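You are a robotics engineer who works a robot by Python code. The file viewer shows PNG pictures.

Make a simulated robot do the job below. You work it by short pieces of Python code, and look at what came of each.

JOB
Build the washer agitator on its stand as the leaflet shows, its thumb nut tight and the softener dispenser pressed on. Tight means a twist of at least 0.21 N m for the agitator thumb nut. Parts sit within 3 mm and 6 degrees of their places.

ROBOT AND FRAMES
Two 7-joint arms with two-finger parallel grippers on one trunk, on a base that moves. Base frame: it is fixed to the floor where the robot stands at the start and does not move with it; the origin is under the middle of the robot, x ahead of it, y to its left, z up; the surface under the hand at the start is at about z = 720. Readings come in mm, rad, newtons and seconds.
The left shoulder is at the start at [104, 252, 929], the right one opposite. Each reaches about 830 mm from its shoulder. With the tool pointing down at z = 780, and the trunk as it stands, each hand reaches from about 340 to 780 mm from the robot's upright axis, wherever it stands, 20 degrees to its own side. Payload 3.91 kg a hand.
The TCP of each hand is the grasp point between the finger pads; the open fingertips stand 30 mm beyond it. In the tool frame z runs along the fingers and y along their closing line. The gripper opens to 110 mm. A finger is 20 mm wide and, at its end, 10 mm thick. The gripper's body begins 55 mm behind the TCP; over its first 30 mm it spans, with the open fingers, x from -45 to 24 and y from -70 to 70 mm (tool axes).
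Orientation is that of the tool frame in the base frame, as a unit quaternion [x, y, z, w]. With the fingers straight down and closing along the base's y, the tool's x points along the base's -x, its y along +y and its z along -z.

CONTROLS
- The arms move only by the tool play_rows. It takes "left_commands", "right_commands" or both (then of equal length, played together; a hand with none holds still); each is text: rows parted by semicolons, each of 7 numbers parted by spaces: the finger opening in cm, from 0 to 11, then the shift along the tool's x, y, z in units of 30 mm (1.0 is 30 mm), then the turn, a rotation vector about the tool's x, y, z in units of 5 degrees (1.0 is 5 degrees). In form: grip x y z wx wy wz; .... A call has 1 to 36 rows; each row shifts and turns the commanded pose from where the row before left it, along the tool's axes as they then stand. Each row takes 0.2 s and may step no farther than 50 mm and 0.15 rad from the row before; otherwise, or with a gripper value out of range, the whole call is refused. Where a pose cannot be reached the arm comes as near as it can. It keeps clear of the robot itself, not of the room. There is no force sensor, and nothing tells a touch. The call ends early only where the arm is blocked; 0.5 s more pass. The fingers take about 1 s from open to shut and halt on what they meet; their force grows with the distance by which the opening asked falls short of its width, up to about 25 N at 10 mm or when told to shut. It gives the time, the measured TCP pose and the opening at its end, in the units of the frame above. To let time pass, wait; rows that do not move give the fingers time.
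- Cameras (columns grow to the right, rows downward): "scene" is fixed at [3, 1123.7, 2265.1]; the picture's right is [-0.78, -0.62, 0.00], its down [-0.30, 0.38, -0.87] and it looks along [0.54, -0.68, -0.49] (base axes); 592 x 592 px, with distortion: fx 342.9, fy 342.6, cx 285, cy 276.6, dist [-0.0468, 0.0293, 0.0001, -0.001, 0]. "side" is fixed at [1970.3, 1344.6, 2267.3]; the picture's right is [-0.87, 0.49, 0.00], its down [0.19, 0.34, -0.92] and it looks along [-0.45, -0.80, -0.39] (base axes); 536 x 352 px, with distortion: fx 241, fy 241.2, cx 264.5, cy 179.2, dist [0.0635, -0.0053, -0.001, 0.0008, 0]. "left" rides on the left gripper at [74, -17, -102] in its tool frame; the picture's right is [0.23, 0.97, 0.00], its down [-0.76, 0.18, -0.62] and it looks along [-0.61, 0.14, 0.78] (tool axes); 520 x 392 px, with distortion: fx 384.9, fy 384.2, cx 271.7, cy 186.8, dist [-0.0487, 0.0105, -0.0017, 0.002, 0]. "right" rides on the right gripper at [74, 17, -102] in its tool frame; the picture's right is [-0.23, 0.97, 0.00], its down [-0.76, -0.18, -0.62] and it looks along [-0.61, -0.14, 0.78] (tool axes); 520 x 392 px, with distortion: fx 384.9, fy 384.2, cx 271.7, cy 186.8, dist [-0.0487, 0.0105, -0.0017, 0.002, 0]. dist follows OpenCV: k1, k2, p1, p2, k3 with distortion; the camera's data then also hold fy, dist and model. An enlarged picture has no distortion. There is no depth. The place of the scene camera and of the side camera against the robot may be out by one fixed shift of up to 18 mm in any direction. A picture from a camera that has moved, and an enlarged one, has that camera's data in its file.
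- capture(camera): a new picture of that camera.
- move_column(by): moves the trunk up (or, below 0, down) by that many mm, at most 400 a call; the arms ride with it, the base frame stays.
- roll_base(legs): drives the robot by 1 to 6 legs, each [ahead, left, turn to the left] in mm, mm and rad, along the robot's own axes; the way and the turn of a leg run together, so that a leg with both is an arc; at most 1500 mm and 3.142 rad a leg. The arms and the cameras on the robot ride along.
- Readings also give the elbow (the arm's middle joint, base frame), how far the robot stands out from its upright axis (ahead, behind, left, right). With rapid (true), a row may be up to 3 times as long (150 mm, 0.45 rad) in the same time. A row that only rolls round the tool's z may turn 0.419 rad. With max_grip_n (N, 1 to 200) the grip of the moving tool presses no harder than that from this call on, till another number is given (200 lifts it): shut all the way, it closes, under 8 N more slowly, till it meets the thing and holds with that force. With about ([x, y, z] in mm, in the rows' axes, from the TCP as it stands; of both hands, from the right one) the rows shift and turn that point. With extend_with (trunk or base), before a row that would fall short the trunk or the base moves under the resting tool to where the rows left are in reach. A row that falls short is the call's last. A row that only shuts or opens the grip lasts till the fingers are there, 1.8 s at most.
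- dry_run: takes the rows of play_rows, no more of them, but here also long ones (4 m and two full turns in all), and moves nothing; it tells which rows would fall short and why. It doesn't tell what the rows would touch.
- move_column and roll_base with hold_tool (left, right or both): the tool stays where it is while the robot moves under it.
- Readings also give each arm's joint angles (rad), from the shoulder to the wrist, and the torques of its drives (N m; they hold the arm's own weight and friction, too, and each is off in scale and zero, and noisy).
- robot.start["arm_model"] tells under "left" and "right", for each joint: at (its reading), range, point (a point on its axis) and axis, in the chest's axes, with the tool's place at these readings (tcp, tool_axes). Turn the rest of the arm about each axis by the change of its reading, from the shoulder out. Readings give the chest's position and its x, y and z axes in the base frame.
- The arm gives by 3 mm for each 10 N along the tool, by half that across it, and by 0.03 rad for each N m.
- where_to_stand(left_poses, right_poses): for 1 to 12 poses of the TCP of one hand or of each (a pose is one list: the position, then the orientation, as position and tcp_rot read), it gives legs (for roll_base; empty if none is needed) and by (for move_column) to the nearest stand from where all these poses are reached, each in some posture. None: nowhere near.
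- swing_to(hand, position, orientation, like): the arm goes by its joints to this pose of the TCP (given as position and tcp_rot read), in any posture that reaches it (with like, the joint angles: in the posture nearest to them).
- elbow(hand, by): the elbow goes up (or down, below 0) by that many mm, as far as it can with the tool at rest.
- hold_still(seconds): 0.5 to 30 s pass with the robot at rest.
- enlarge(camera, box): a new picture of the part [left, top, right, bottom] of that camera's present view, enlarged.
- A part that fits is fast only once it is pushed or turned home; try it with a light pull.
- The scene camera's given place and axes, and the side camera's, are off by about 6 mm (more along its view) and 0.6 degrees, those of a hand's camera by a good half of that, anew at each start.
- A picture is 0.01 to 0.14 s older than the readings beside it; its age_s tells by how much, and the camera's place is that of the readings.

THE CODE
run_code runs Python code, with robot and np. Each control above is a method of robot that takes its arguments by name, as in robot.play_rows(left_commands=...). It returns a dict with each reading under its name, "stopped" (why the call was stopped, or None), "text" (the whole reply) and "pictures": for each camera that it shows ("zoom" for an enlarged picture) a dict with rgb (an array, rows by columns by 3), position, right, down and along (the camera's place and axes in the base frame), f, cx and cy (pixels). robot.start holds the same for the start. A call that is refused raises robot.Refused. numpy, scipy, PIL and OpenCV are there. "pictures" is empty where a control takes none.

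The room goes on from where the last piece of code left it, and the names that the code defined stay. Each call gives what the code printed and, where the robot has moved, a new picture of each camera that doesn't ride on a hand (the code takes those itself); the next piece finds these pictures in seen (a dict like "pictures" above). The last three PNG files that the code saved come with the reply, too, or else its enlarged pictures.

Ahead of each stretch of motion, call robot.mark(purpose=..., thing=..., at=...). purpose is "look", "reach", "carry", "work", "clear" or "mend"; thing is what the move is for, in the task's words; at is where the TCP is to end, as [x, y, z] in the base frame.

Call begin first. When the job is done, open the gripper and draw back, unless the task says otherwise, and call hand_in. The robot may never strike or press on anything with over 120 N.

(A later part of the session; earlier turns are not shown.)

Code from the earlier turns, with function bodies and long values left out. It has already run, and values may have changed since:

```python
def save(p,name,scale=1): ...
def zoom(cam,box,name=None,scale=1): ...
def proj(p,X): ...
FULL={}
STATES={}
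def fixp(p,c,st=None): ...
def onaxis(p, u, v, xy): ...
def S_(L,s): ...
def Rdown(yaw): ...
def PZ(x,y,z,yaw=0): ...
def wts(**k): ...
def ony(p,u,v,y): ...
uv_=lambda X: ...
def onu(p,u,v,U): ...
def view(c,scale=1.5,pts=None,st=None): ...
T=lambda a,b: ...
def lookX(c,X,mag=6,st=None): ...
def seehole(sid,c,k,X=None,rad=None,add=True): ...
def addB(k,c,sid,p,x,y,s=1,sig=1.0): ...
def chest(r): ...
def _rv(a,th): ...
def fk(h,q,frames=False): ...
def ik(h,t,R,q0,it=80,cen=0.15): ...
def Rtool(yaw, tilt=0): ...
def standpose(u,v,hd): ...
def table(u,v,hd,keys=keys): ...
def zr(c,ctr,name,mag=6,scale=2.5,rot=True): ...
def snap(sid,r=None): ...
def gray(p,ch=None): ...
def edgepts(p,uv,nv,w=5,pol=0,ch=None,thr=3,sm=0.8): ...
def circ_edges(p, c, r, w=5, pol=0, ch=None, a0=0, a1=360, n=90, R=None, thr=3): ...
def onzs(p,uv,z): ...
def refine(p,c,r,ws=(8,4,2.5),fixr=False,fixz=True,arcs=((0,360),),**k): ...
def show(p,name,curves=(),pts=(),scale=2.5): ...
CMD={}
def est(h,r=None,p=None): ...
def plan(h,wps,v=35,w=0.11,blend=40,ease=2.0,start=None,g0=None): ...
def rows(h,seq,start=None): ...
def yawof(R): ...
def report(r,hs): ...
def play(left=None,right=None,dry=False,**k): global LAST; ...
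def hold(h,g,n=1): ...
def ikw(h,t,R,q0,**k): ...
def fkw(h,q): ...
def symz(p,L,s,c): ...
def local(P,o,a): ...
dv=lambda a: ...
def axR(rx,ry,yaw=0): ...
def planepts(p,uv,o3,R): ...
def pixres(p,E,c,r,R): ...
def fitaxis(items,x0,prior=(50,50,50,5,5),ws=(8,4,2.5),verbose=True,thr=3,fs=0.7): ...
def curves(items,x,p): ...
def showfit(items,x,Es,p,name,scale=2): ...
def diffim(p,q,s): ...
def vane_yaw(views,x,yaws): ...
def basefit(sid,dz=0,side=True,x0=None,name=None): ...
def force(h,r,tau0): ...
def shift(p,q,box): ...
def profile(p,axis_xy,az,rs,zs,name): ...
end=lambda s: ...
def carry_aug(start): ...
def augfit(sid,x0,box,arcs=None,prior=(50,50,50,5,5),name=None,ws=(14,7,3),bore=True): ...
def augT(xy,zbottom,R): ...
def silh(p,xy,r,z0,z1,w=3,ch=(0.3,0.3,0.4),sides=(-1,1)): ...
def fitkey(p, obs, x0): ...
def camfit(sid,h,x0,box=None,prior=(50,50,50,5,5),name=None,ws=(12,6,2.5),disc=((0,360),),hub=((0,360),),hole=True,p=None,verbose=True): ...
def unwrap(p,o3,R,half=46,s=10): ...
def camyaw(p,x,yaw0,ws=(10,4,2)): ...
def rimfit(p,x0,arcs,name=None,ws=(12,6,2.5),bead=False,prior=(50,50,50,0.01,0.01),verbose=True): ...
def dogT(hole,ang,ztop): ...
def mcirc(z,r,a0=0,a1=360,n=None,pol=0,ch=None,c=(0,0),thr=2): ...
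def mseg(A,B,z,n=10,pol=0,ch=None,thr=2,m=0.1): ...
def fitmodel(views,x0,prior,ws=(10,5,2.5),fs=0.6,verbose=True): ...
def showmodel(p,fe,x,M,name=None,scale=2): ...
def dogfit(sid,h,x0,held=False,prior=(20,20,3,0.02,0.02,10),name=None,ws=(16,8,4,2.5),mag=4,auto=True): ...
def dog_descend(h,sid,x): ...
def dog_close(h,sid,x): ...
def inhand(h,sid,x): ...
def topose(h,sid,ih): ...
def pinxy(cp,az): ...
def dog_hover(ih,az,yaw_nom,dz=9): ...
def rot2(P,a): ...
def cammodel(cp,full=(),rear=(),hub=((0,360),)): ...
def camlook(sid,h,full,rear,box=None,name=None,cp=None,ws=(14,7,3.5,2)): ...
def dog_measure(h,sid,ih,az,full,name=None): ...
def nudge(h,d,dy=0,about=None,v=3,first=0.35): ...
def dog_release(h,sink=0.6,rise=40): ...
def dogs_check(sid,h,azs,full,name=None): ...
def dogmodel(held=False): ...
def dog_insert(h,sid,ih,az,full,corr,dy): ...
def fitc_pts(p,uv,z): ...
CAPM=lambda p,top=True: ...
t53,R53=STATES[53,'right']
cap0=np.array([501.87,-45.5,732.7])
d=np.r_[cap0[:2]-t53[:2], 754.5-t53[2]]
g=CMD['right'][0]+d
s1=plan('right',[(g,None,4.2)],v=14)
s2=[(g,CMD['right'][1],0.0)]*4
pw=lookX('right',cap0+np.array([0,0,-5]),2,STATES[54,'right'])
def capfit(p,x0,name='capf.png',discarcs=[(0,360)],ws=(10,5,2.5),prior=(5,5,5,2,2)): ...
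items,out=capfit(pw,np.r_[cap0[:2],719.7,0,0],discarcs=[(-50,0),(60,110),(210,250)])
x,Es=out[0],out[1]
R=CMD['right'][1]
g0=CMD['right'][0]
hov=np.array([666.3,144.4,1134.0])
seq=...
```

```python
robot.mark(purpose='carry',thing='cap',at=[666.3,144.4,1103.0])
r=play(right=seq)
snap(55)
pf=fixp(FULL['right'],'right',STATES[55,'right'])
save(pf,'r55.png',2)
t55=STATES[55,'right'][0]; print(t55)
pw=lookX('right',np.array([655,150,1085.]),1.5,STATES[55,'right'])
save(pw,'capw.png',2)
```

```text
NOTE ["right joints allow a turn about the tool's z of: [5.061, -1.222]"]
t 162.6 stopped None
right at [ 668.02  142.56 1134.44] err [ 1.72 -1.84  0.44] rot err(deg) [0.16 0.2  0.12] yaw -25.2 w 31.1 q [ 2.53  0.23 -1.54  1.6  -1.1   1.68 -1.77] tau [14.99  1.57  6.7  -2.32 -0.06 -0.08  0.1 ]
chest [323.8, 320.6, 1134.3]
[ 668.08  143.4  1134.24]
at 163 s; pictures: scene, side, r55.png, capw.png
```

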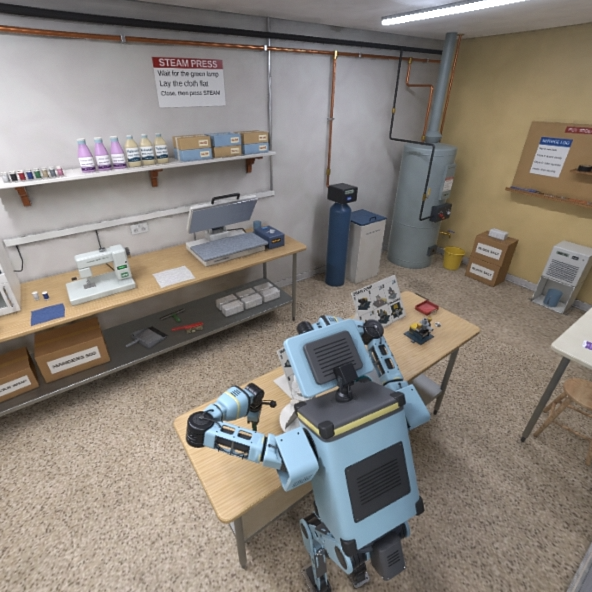

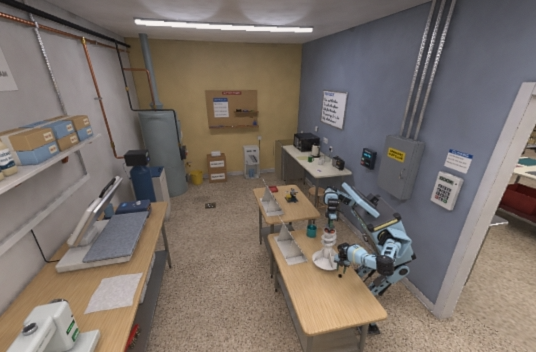

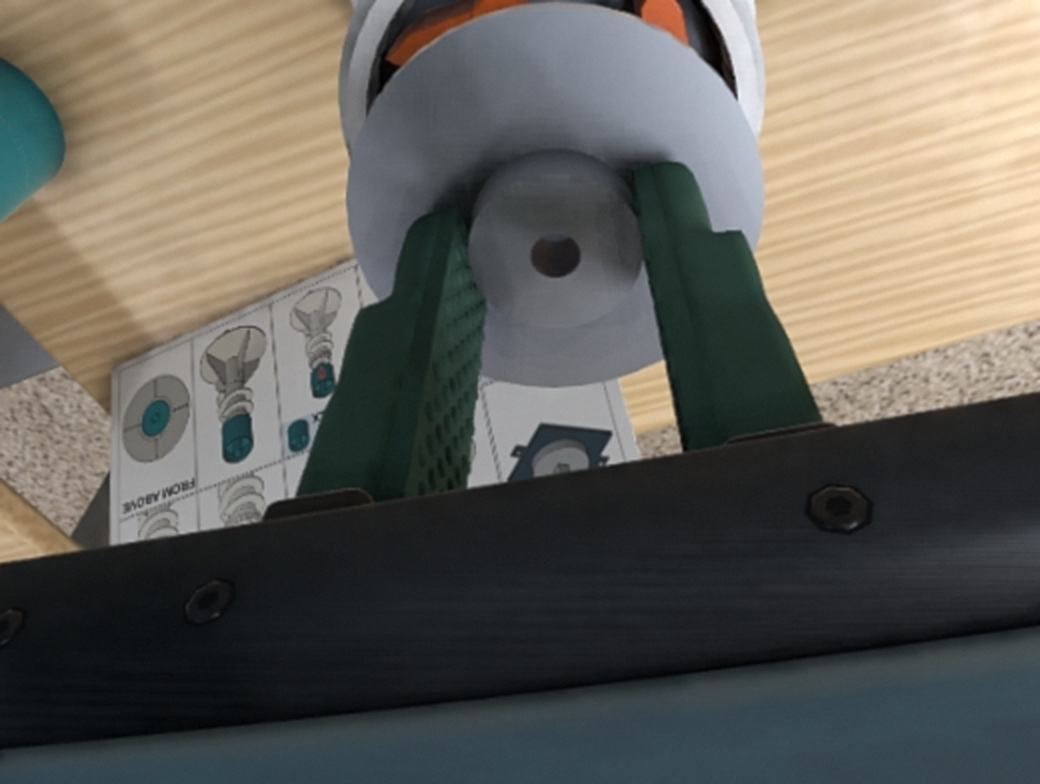

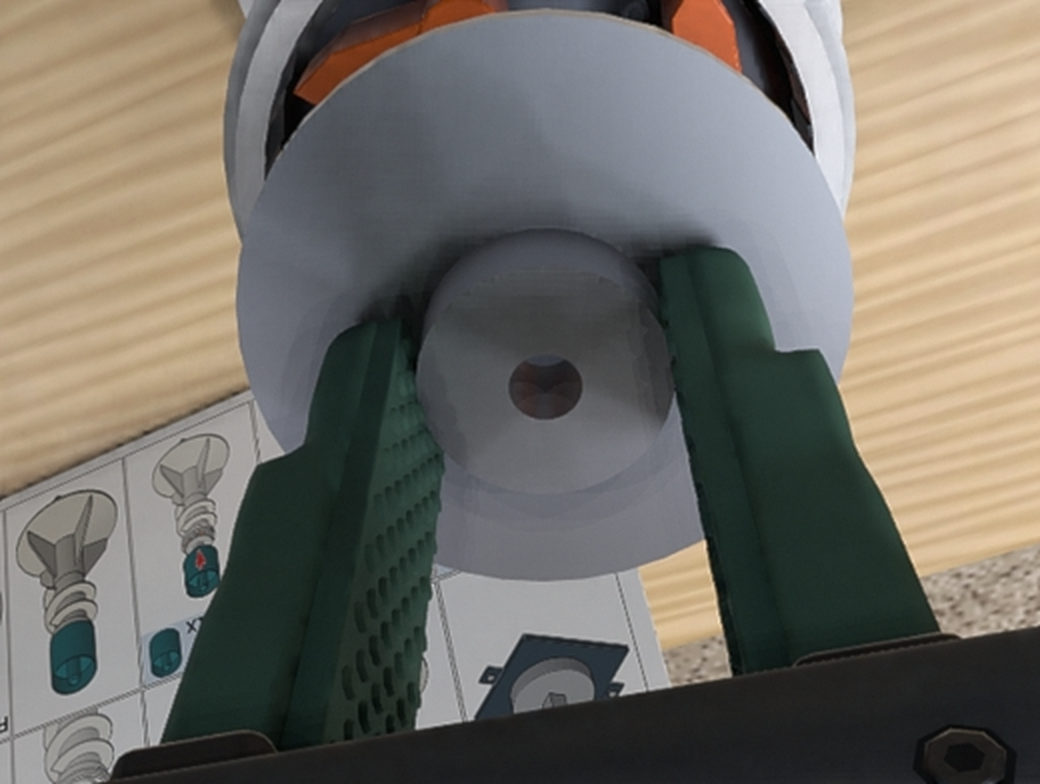

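```python
W=520
for az in range(40,280,10):
    X=np.array([665.8,144.3,1059.3])+48*np.r_[np.cos(np.radians(az)),np.sin(np.radians(az)),0]
    print(az,np.round(proj(pw,X)[0]*2),end='; ')
print()
items,out=capfit(pw,np.r_[t55[:2]+[-0.2,0.2],t55[2]-34.6,0,0],discarcs=[(-50,0),(60,250)],prior=(5,5,5,1,1))
xc=out[0]; showfit(items,xc,out[1],pw,'capf.png')
xr=rimfit(pw,np.r_[665.8,144.3,1059.5,0,0],[(72,98),(212,242)],name='rimf.png',prior=(10,10,0.5,0.01,0.01))
print(xr)
```

```text
40 [822. 264.]; 50 [836. 215.]; 60 [842. 163.]; 70 [839. 109.]; 80 [825.  55.]; 90 [800.   3.]; 100 [766. -44.]; 110 [721. -85.]; 120 [ 669. -116.]; 130 [ 610. -137.]; 140 [ 548. -145.]; 150 [ 485. -141.]; 160 [ 425. -124.]; 170 [370. -95.]; 180 [323. -57.]; 190 [285. -12.]; 200 [256.  39.]; 210 [239.  92.]; 220 [232. 147.]; 230 [234. 200.]; 240 [246. 250.]; 250 [265. 296.]; 260 [291. 338.]; 270 [322. 374.]; 
fit [ 667.26  144.06 1100.67    1.31    0.65] sd [0.13 0.12 0.23 0.35 0.28] [(34, -0.09, 0.26), (115, 0.14, 0.14), (54, -0.0, 0.76)]
Traceback (most recent call last):
  File "code99", line 8, in <module>
    xr=rimfit(pw,np.r_[665.8,144.3,1059.5,0,0],[(72,98),(212,242)],name='rimf.png',prior=(10,10,0.5,0.01,0.01))
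  File "code65", line 4, in rimfit
    x,Es=fitaxis(items,np.r_[x0,0,0],prior=prior,ws=ws,thr=1.5,verbose=verbose)
         ~~~~~~~^^^^^^^^^^^^^^^^^^^^^^^^^^^^^^^^^^^^^^^^^^^^^^^^^^^^^^^^^^^^^^^
  File "code36", line 21, in fitaxis
    s=least_squares(f,x,loss='cauchy',f_scale=max(fs,w/4)); x=s.x
  File "code36", line 20, in f
    return o if sep else np.r_[np.concatenate(o)/3,(x-x0)/np.array(prior)*0.3]*3
                                                   ~~~~~~^~~~~~~~~~~~~~~~
ValueError: operands could not be broadcast together with shapes (7,) (5,)
at 163 s; pictures: capf.png
```

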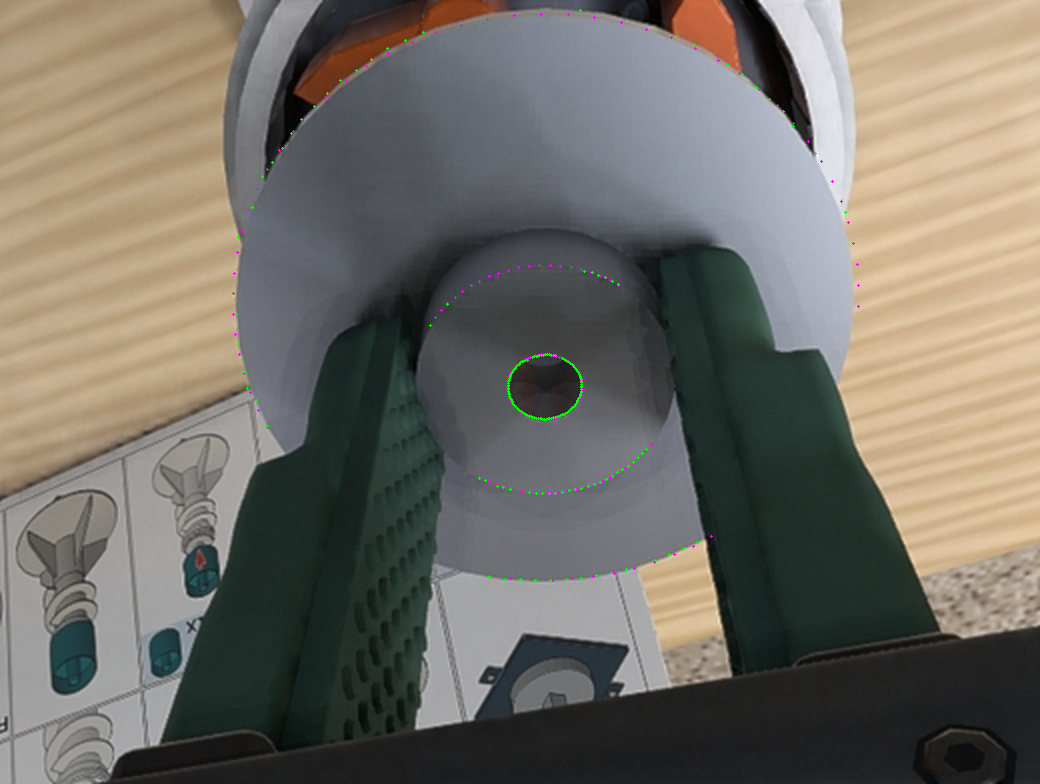

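```python
items,out=capfit(pw,np.r_[t55[:2]+[-0.23,0.17],t55[2]-34.6,0.5,0.3],discarcs=[(-50,0),(40,80),(130,170),(235,258)],prior=(2,2,0.7,0.4,0.4),ws=(4,2))
xc=out[0]; showfit(items,xc,out[1],pw,'capf.png')
xr=rimfit(pw,np.r_[665.8,144.3,1059.5],[(62,88),(198,224)],name='rimf.png',prior=(10,10,0.5,0.01,0.01),ws=(6,3,2))
print(xr)
```

```text
fit [ 667.94  143.38 1099.28    0.42    0.54] sd [0.16 0.12 0.29 0.22 0.22] [(35, -0.41, 0.41), (117, -0.02, 0.06), (30, 0.28, 0.28)]
fit [ 666.03  144.5  1059.23   -0.     -0.  ] sd [0.17 0.14 0.7  0.01 0.01] [(16, 0.31, 0.31), (16, -0.25, 0.25)]
[ 666.03  144.5  1059.23]
at 163 s; pictures: capf.png, rimf.png
```

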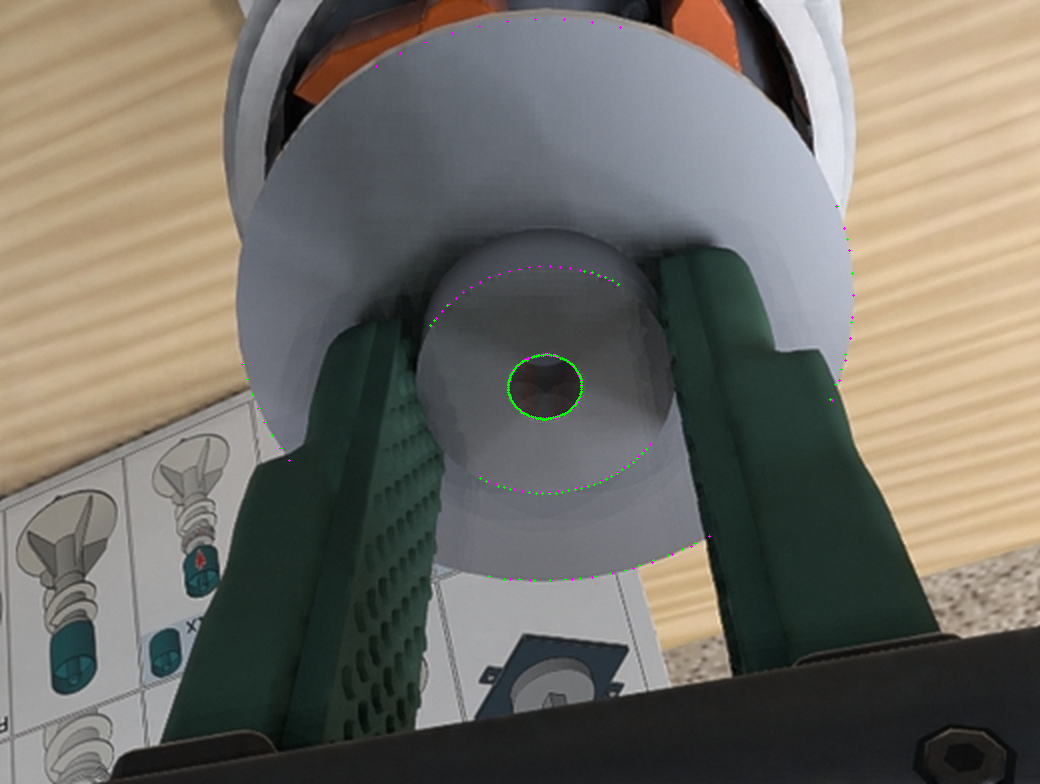

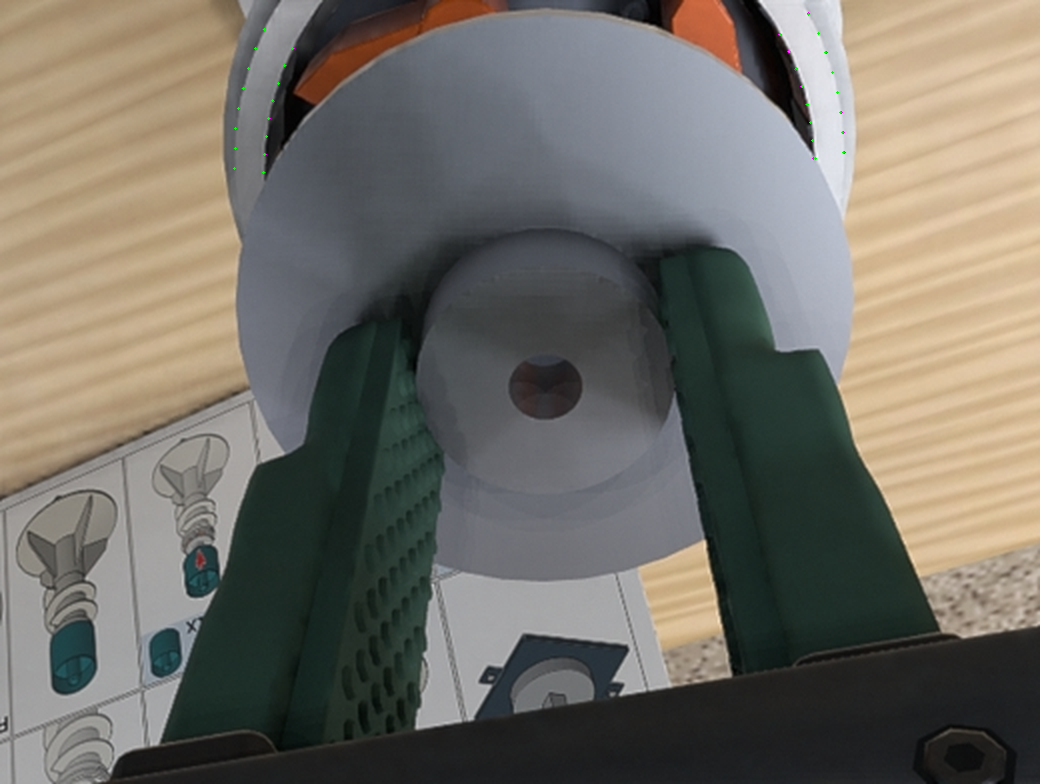

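```python
def caplook(sid):
    t=STATES[sid,'right'][0]
    pw=lookX('right',t+np.array([-13,6.6,-49.]),1.5,STATES[sid,'right'])
    items,out=capfit(pw,np.r_[t[:2]+[-0.2,0.05],t[2]-34.9,0.45,0.45],discarcs=[(-50,0),(40,60),(240,258)],prior=(2,2,0.5,0.3,0.3),ws=(4,2))
    xc=out[0]; showfit(items,xc,out[1],pw,'capf.png')
    xr=rimfit(pw,np.r_[665.9,144.4,1059.3],[(66,92),(196,222)],name='rimf.png',prior=(10,10,0.5,0.01,0.01),ws=(6,3,2))
    print('tcp',t,'cap-rim',xc[:3]-xr)
    return xc,xr,pw
r=play(right=plan('right',[(CMD['right'][0]+[-1.4,1.3,-5.2],None,0)],v=3))
snap(56)
xc,xr,pw=caplook(56)
```

```text
NOTE ["right joints allow a turn about the tool's z of: [5.061, -1.222]"]
t 163.7 stopped None
right at [ 665.99  144.37 1128.52] err [ 1.09 -1.33 -0.28] rot err(deg) [0.16 0.2  0.12] yaw -25.2 w 31.1 q [ 2.52  0.23 -1.54  1.62 -1.11  1.67 -1.76] tau [14.93  1.08  6.24 -2.71 -0.04  0.01 -0.05]
chest [323.6, 320.5, 1134.3]
fit [ 665.38  144.93 1093.49    0.48    0.49] sd [0.16 0.13 0.3  0.21 0.19] [(32, -0.45, 0.45), (120, -0.07, 0.07), (28, 0.28, 0.28)]
fit [ 665.26  144.05 1058.81   -0.     -0.  ] sd [0.17 0.12 0.96 0.01 0.01] [(16, 0.31, 0.31), (15, -0.26, 0.26)]
tcp [ 665.53  144.89 1128.43] cap-rim [ 0.12  0.87 34.68]
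at 164 s; pictures: scene, side, capf.png, rimf.png
```

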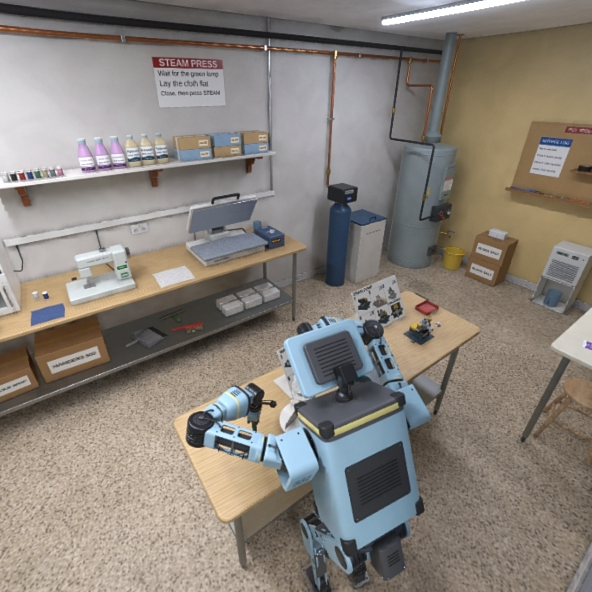

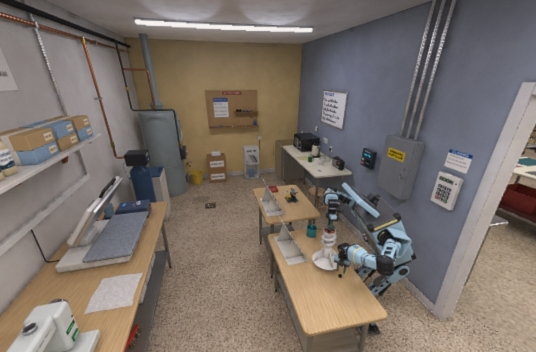

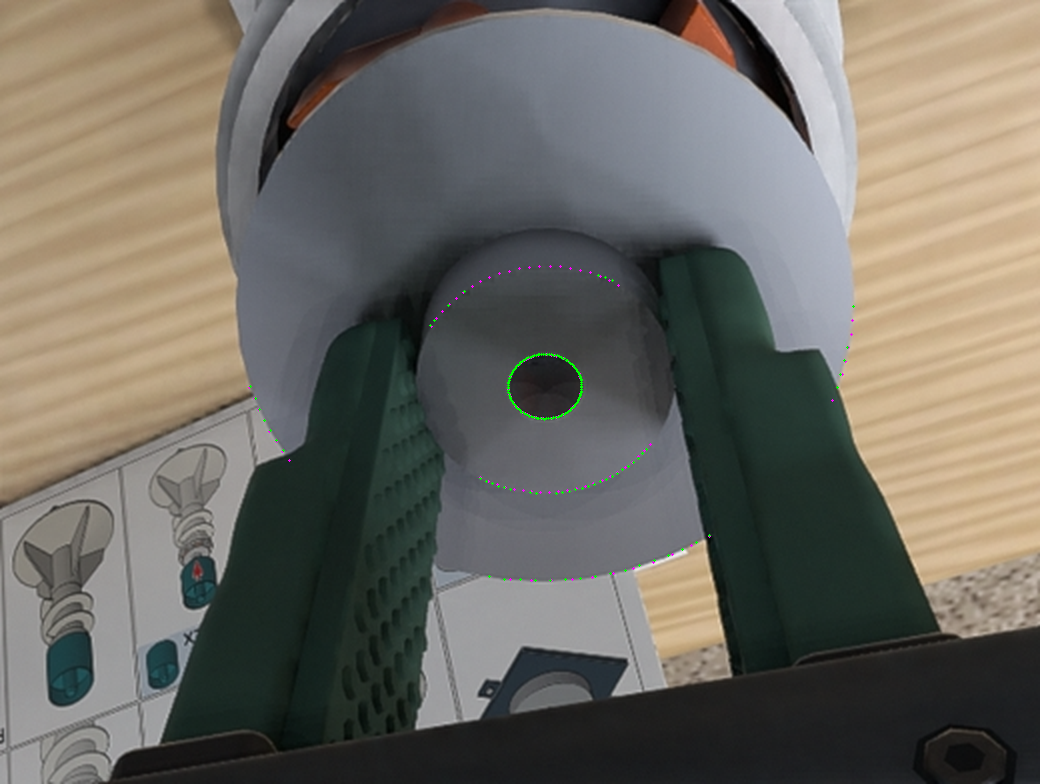

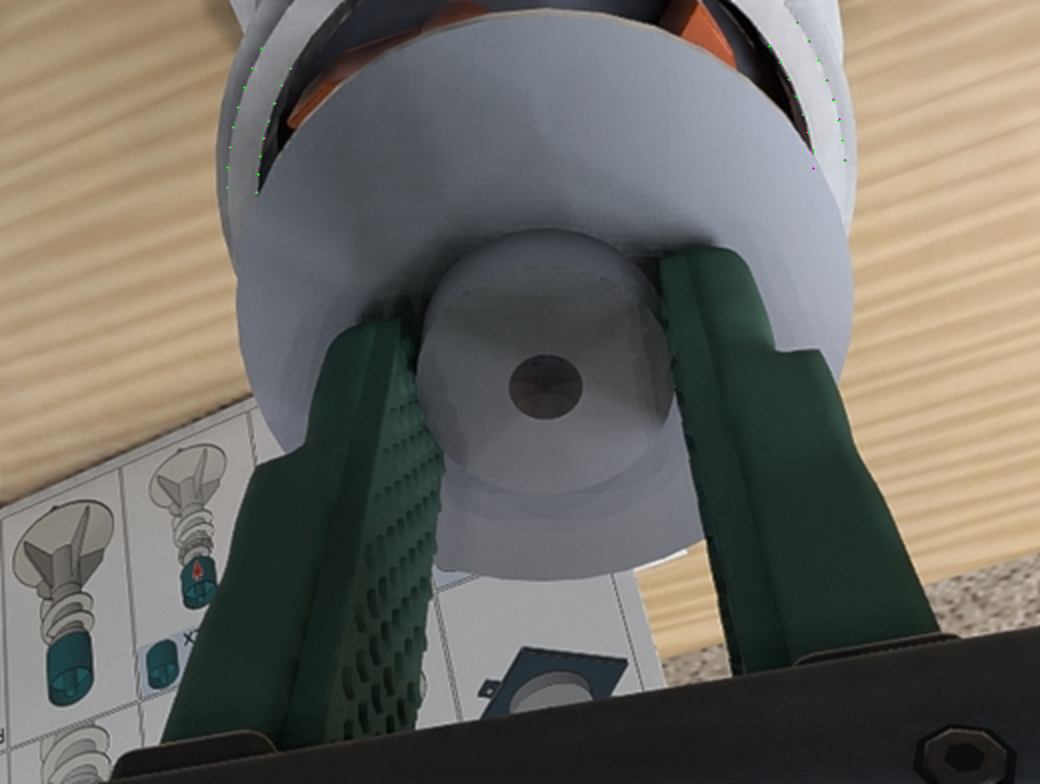

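```python
TAU0=np.array(r['right']['torques'] if 'right' in r and isinstance(r['right'],dict) and 'torques' in r['right'] else [0]*7)
print([k for k in r.keys()])
r0=r
g=CMD['right'][0]
r=play(right=plan('right',[(g+[0.4,-0.6,-1.5],None,0),(g+[0.4,-0.6,-7],None,0)],v=2.5,blend=1))
snap(57)
xc,xr,pw=caplook(57)
```

```text
['stopped', 'text', 'clock', 'left_position', 'left_tcp_rot', 'left_gripper_width', 'left_joint angles', 'left_joint torques', 'left_elbow', 'right_position', 'right_tcp_rot', 'right_gripper_width', 'right_joint angles', 'right_joint torques', 'right_elbow', "right joints allow a turn about the tool's z of", 'trunk travel left (down, up)', 'robot x, y, heading', 'stands out', 'chest position', 'chest axes', 'pictures']
NOTE ["right joints allow a turn about the tool's z of: [5.061, -1.222]"]
t 165.0 stopped None
right at [ 667.38  144.54 1122.34] err [ 2.08 -0.56  0.54] rot err(deg) [0.14 0.09 0.12] yaw -25.2 w 31.1 q [ 2.51  0.23 -1.55  1.63 -1.12  1.66 -1.75] tau [14.7   0.86  6.39 -2.27 -0.09 -0.05  0.03]
chest [323.6, 320.5, 1134.3]
fit [ 666.42  145.91 1087.41    0.45    0.49] sd [0.16 0.13 0.3  0.22 0.19] [(34, -0.38, 0.38), (120, -0.05, 0.06), (25, 0.29, 0.29)]
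fit [ 665.96  145.06 1059.11   -0.     -0.  ] sd [0.14 0.1  0.58 0.01 0.01] [(16, 0.26, 0.26), (15, -0.28, 0.28)]
tcp [ 666.62  145.87 1122.26] cap-rim [ 0.47  0.84 28.3 ]
at 165 s; pictures: scene, side, capf.png, rimf.png
```

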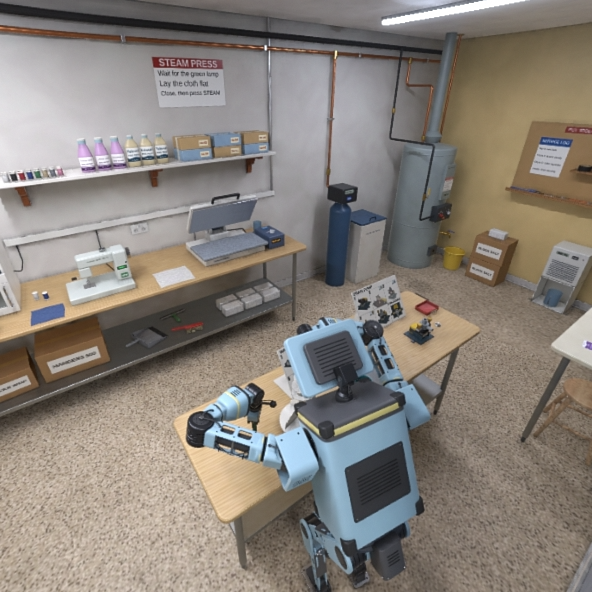

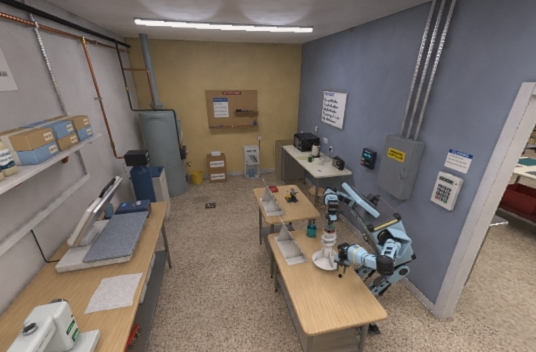

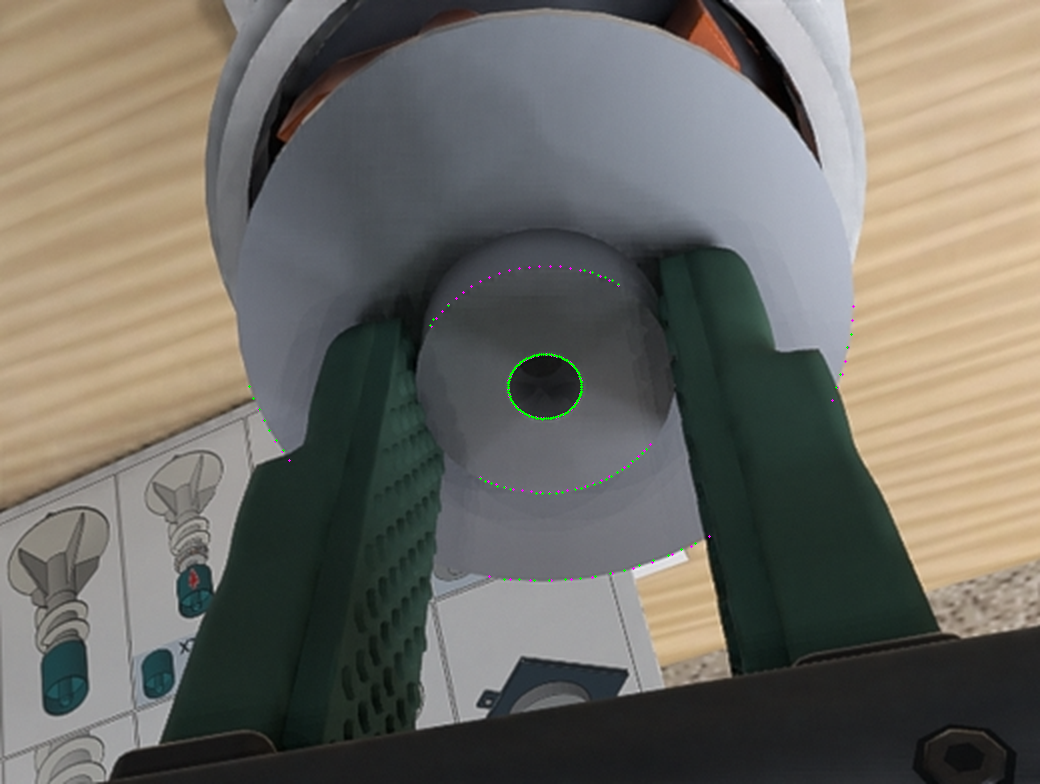

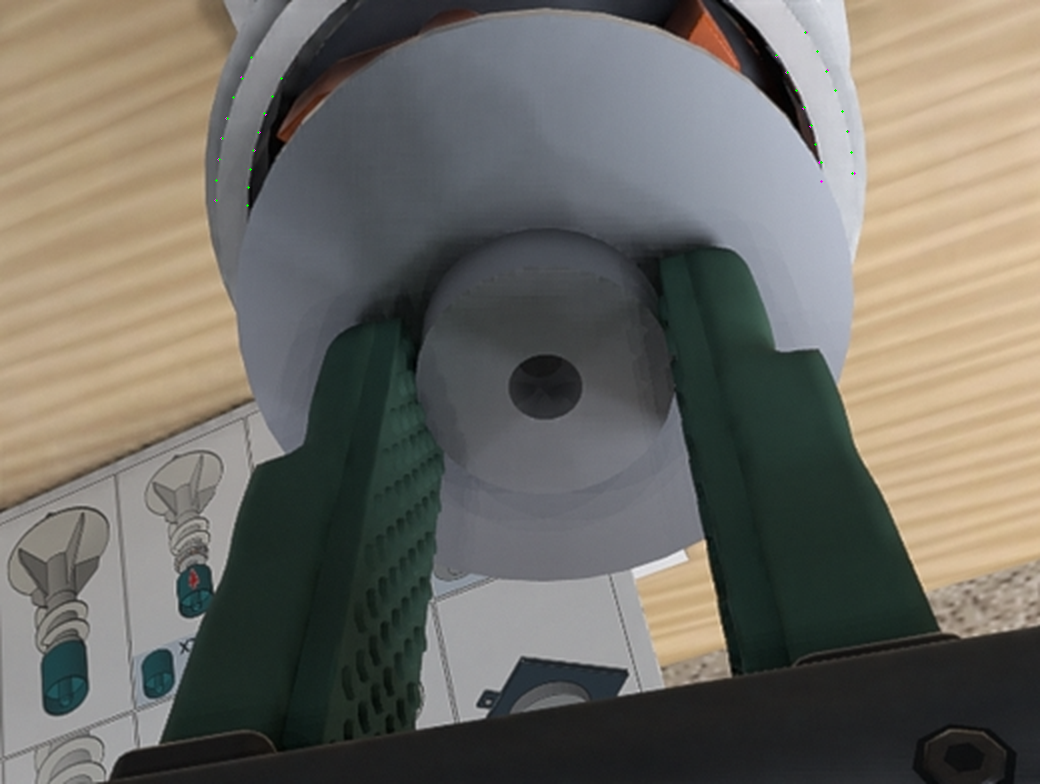

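```python
tau57=np.array(r['right_joint torques'])
g=CMD['right'][0]
r=play(right=plan('right',[(g+[0.0,-0.3,-21.5],None,0)],v=6))
snap(58)
try: print('force',force('right',r,tau57))
except Exception as e: print(e)
t=STATES[58,'right'][0]
pw=lookX('right',t+np.array([-13,6.6,-49.]),1.35,STATES[58,'right'])
items,out=capfit(pw,np.r_[t[:2]+[-0.2,0.05],t[2]-34.9,0.45,0.45],discarcs=[(-50,0),(40,60),(240,258)],prior=(2,2,0.5,0.3,0.3),ws=(4,2))
xc=out[0]; showfit(items,xc,out[1],pw,'capf.png')
xr=rimfit(pw,np.r_[665.9,144.4,1059.3],[(45,100),(190,250)],name='rimf.png',prior=(10,10,0.5,0.01,0.01),ws=(6,3,2))
print('tcp',t,'cap-rim',xc[:3]-xr)
```

```text
NOTE ["right joints allow a turn about the tool's z of: [5.061, -1.222]"]
t 166.4 stopped None
right at [ 666.    142.94 1103.02] err [ 0.7  -1.86  2.72] rot err(deg) [0.14 0.09 0.12] yaw -25.2 w 31.1 q [ 2.48  0.24 -1.57  1.67 -1.15  1.63 -1.74] tau [13.61 -1.05  5.36 -0.46  0.2  -0.14  0.07]
chest [323.5, 320.5, 1134.4]
force (array([-2.89,  2.8 , -3.98]), np.float64(-4.427839640852364), array([-1.09, -1.91, -1.03,  1.81,  0.29, -0.09,  0.04]), array([ 0.37,  0.1 ,  0.31, -0.12,  0.  , -0.  , -0.  ]))
fit [ 665.71  143.4  1068.06    0.43    0.65] sd [0.19 0.15 0.35 0.23 0.25] [(31, -0.28, 0.33), (65, 0.02, 0.2), (26, 0.2, 0.23)]
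fit [ 665.14  144.16 1059.14    0.     -0.  ] sd [0.09 0.07 0.28 0.01 0.01] [(35, 0.31, 0.43), (33, -0.27, 0.27)]
tcp [ 665.81  143.42 1102.98] cap-rim [ 0.57 -0.76  8.92]
at 166 s; pictures: scene, side, capf.png, rimf.png
```

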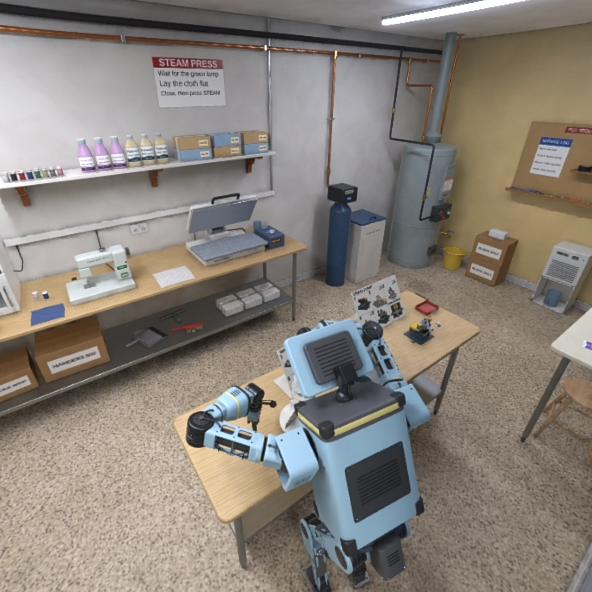

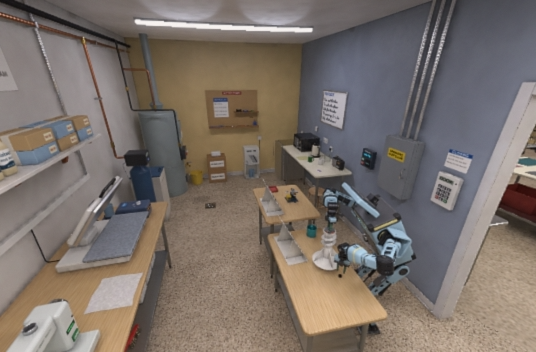

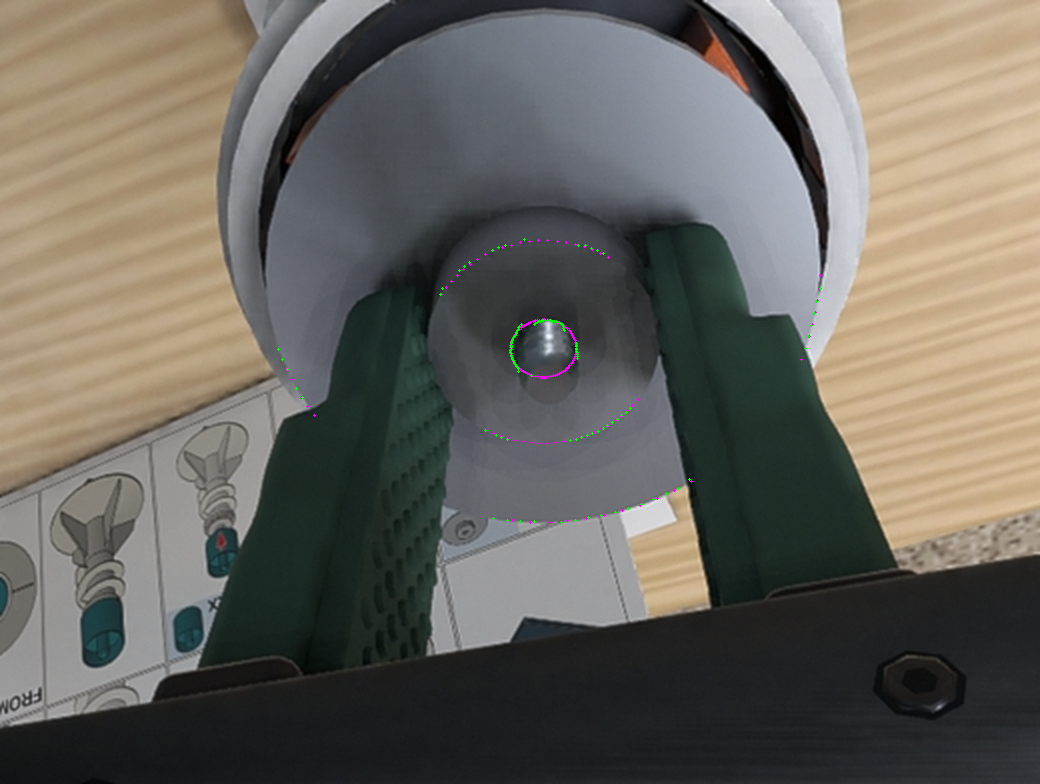

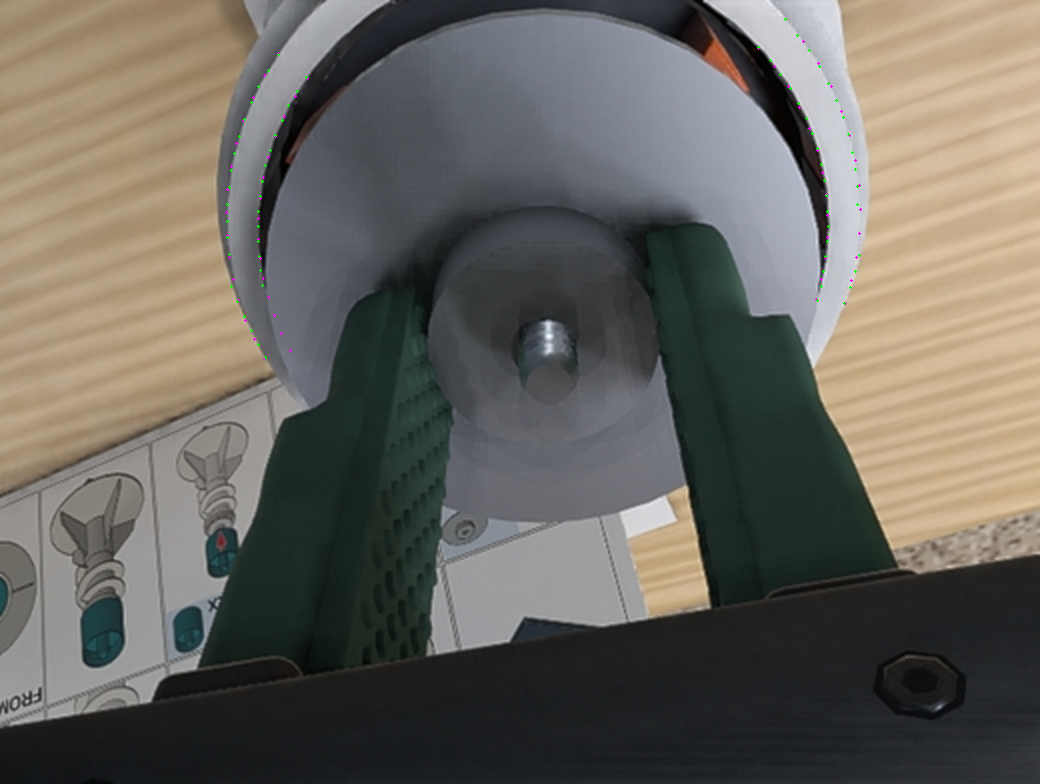

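```python
g=CMD['right'][0]; R=CMD['right'][1]
robot.mark(purpose='clear',thing='cap',at=[float(g[0]),float(g[1]),float(g[2]+37)])
s1=[(g+[0,0,1.5],R,0.0),(g+[0,0,1.5],R,4.2),(g+[0,0,1.5],R,4.2)]
s2=plan('right',[(g+[0,0,37],R,4.2)],v=14,start=end(s1)[:2] if False else (s1[-1][0],R),g0=4.2)
r=play(right=s1+s2)
snap(59)
t=STATES[59,'right'][0]; print(t)
pw=lookX('right',np.array([660,147,1070.]),1.8,STATES[59,'right'])
items,out=capfit(pw,np.r_[665.9,144.3,1067.8,0,0],discarcs=[(-50,0),(40,100),(200,258)],prior=(2,2,1,0.5,0.5),ws=(6,3,2))
xc=out[0]; showfit(items,xc,out[1],pw,'capf.png')
xr=rimfit(pw,np.r_[665.9,144.4,1059.3],[(55,95),(200,240)],prior=(10,10,0.5,0.01,0.01),ws=(6,3,2))
print('cap-rim',xc[:3]-xr)
ps=lookX('right',np.array([666.3,144.4,1086.]),6,STATES[59,'right']); save(ps,'stud.png',2)
```

```text
NOTE ["right joints allow a turn about the tool's z of: [5.061, -1.222]"]
t 168.6 stopped None
right at [ 665.1   142.77 1138.57] err [-0.2  -2.03  1.27] rot err(deg) [0.14 0.09 0.12] yaw -25.2 w 41.9 q [ 2.52  0.23 -1.52  1.61 -1.11  1.7  -1.76] tau [14.53  1.21  6.28 -2.08 -0.07  0.04  0.03]
chest [323.7, 320.6, 1134.3]
[ 664.87  143.67 1138.08]
fit [ 665.71  143.11 1068.61    0.75    0.38] sd [0.09 0.09 0.22 0.27 0.2 ] [(54, -0.23, 0.23), (76, 0.29, 0.34), (48, 0.13, 0.29)]
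fit [ 665.36  143.64 1058.96   -0.     -0.  ] sd [0.13 0.09 0.4  0.01 0.01] [(24, 0.4, 0.4), (25, -0.36, 0.36)]
cap-rim [ 0.35 -0.53  9.65]
at 169 s; pictures: scene, side, capf.png, stud.png
```

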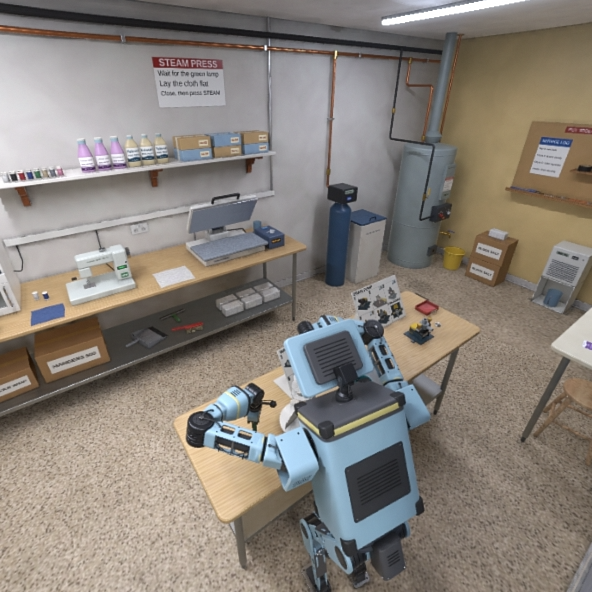

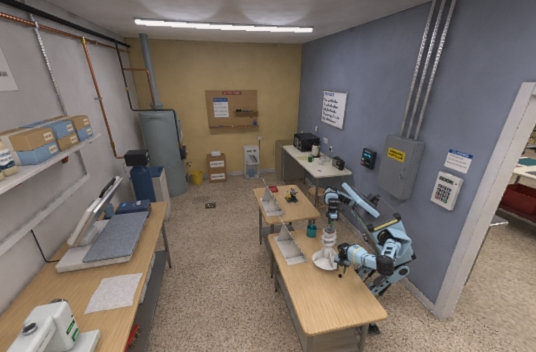

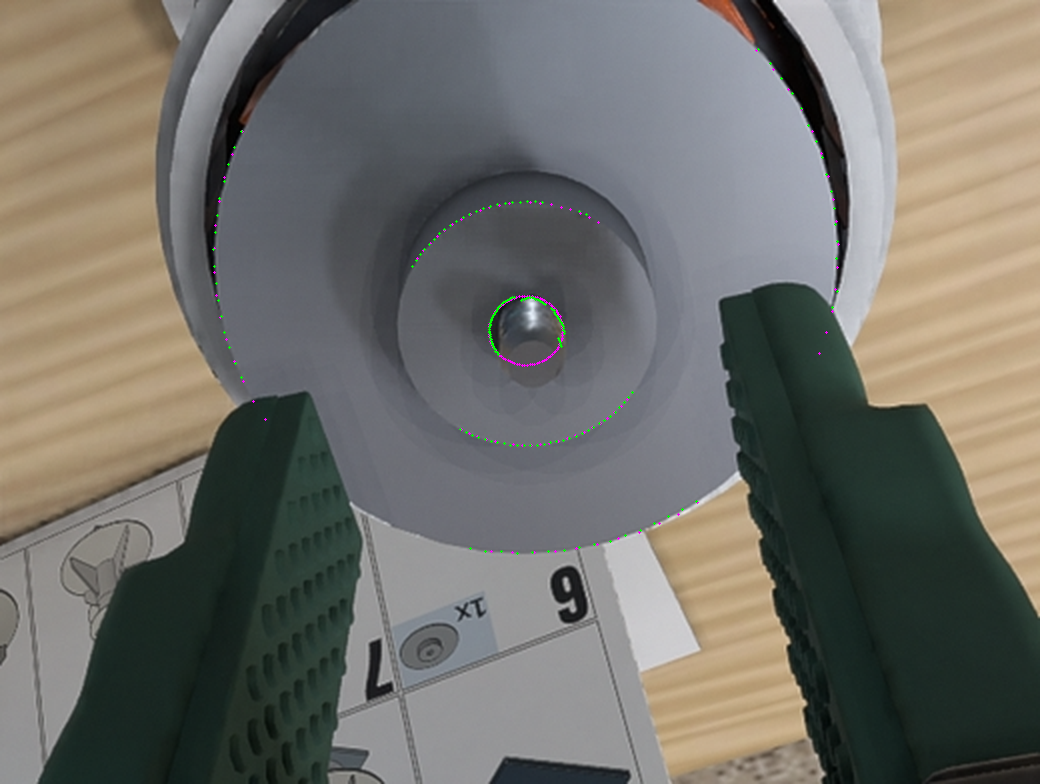

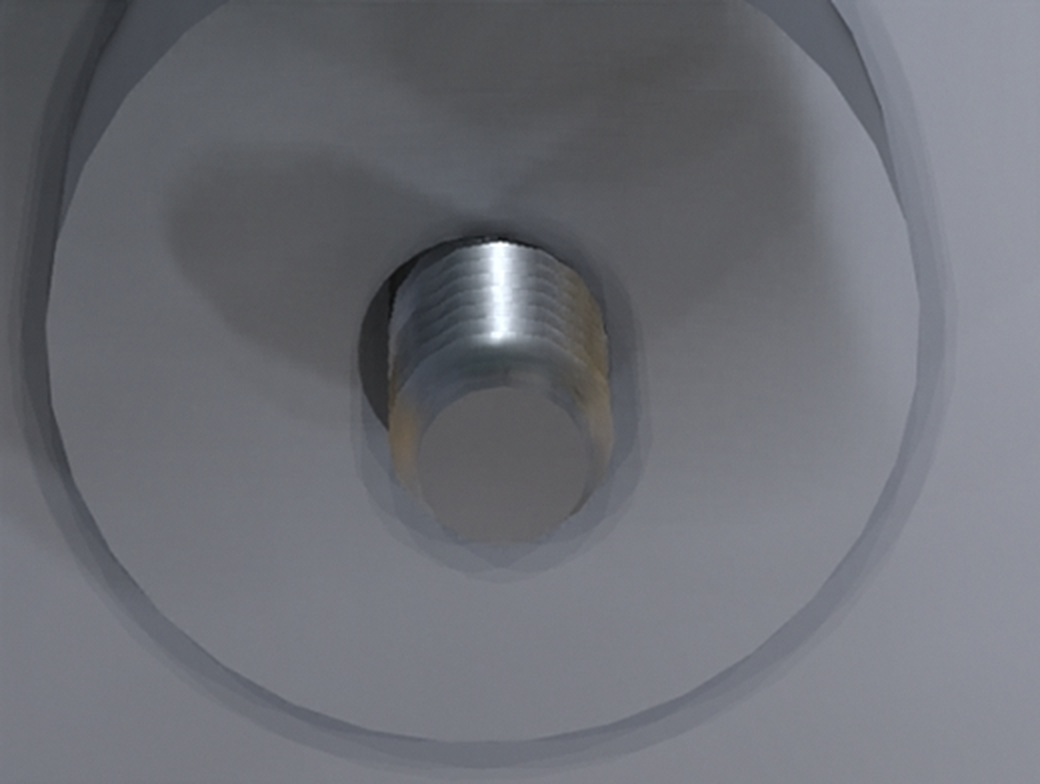

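```python
pts=[(505,387),(420,462),(593,462),(505,542)]
for z in (1089,1090,1091,1092,1093):
    print(z,fitc_pts(ps,pts,z))
print('hole',fitc_pts(ps,[(487,236),(359,350),(388,428),(400,266),(560,255)],1080.7))
print('hub',fitc_pts(ps,[(47,320),(918,320),(490,741),(230,2),(750,2),(160,600),(800,610)],1080.7))
a=zoom('right',[40,170,200,290]); b=zoom('right',[180,170,340,290])
from PIL import Image
Image.fromarray(a['rgb'][::-1,::-1].copy()).resize((1040,784),Image.LANCZOS).save('la.png')
Image.fromarray(b['rgb'][::-1,::-1].copy()).resize((1040,784),Image.LANCZOS).save('lb.png')
a=zoom('left',[0,0,520,392]); save(a,'lf.png',2)
```

```text
1089 (array([667.04, 143.14]), np.float64(3.028037393175431), np.float64(0.048762632714626))
1090 (array([666.65, 143.43]), np.float64(3.0078685549778994), np.float64(0.04843783973427884))
1091 (array([666.26, 143.71]), np.float64(2.987699716679115), np.float64(0.048113046586492736))
1092 (array([665.87, 143.99]), np.float64(2.9675308784486436), np.float64(0.047788253568662675))
1093 (array([665.48, 144.27]), np.float64(2.9473620401601357), np.float64(0.04746346046308725))
hole (array([666.34, 142.91]), np.float64(4.658735719173631), np.float64(0.06268124636550976))
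hub (array([666.29, 142.89]), np.float64(16.02019641550548), np.float64(0.1496209778665456))
at 169 s; pictures: la.png, lb.png, lf.png
```

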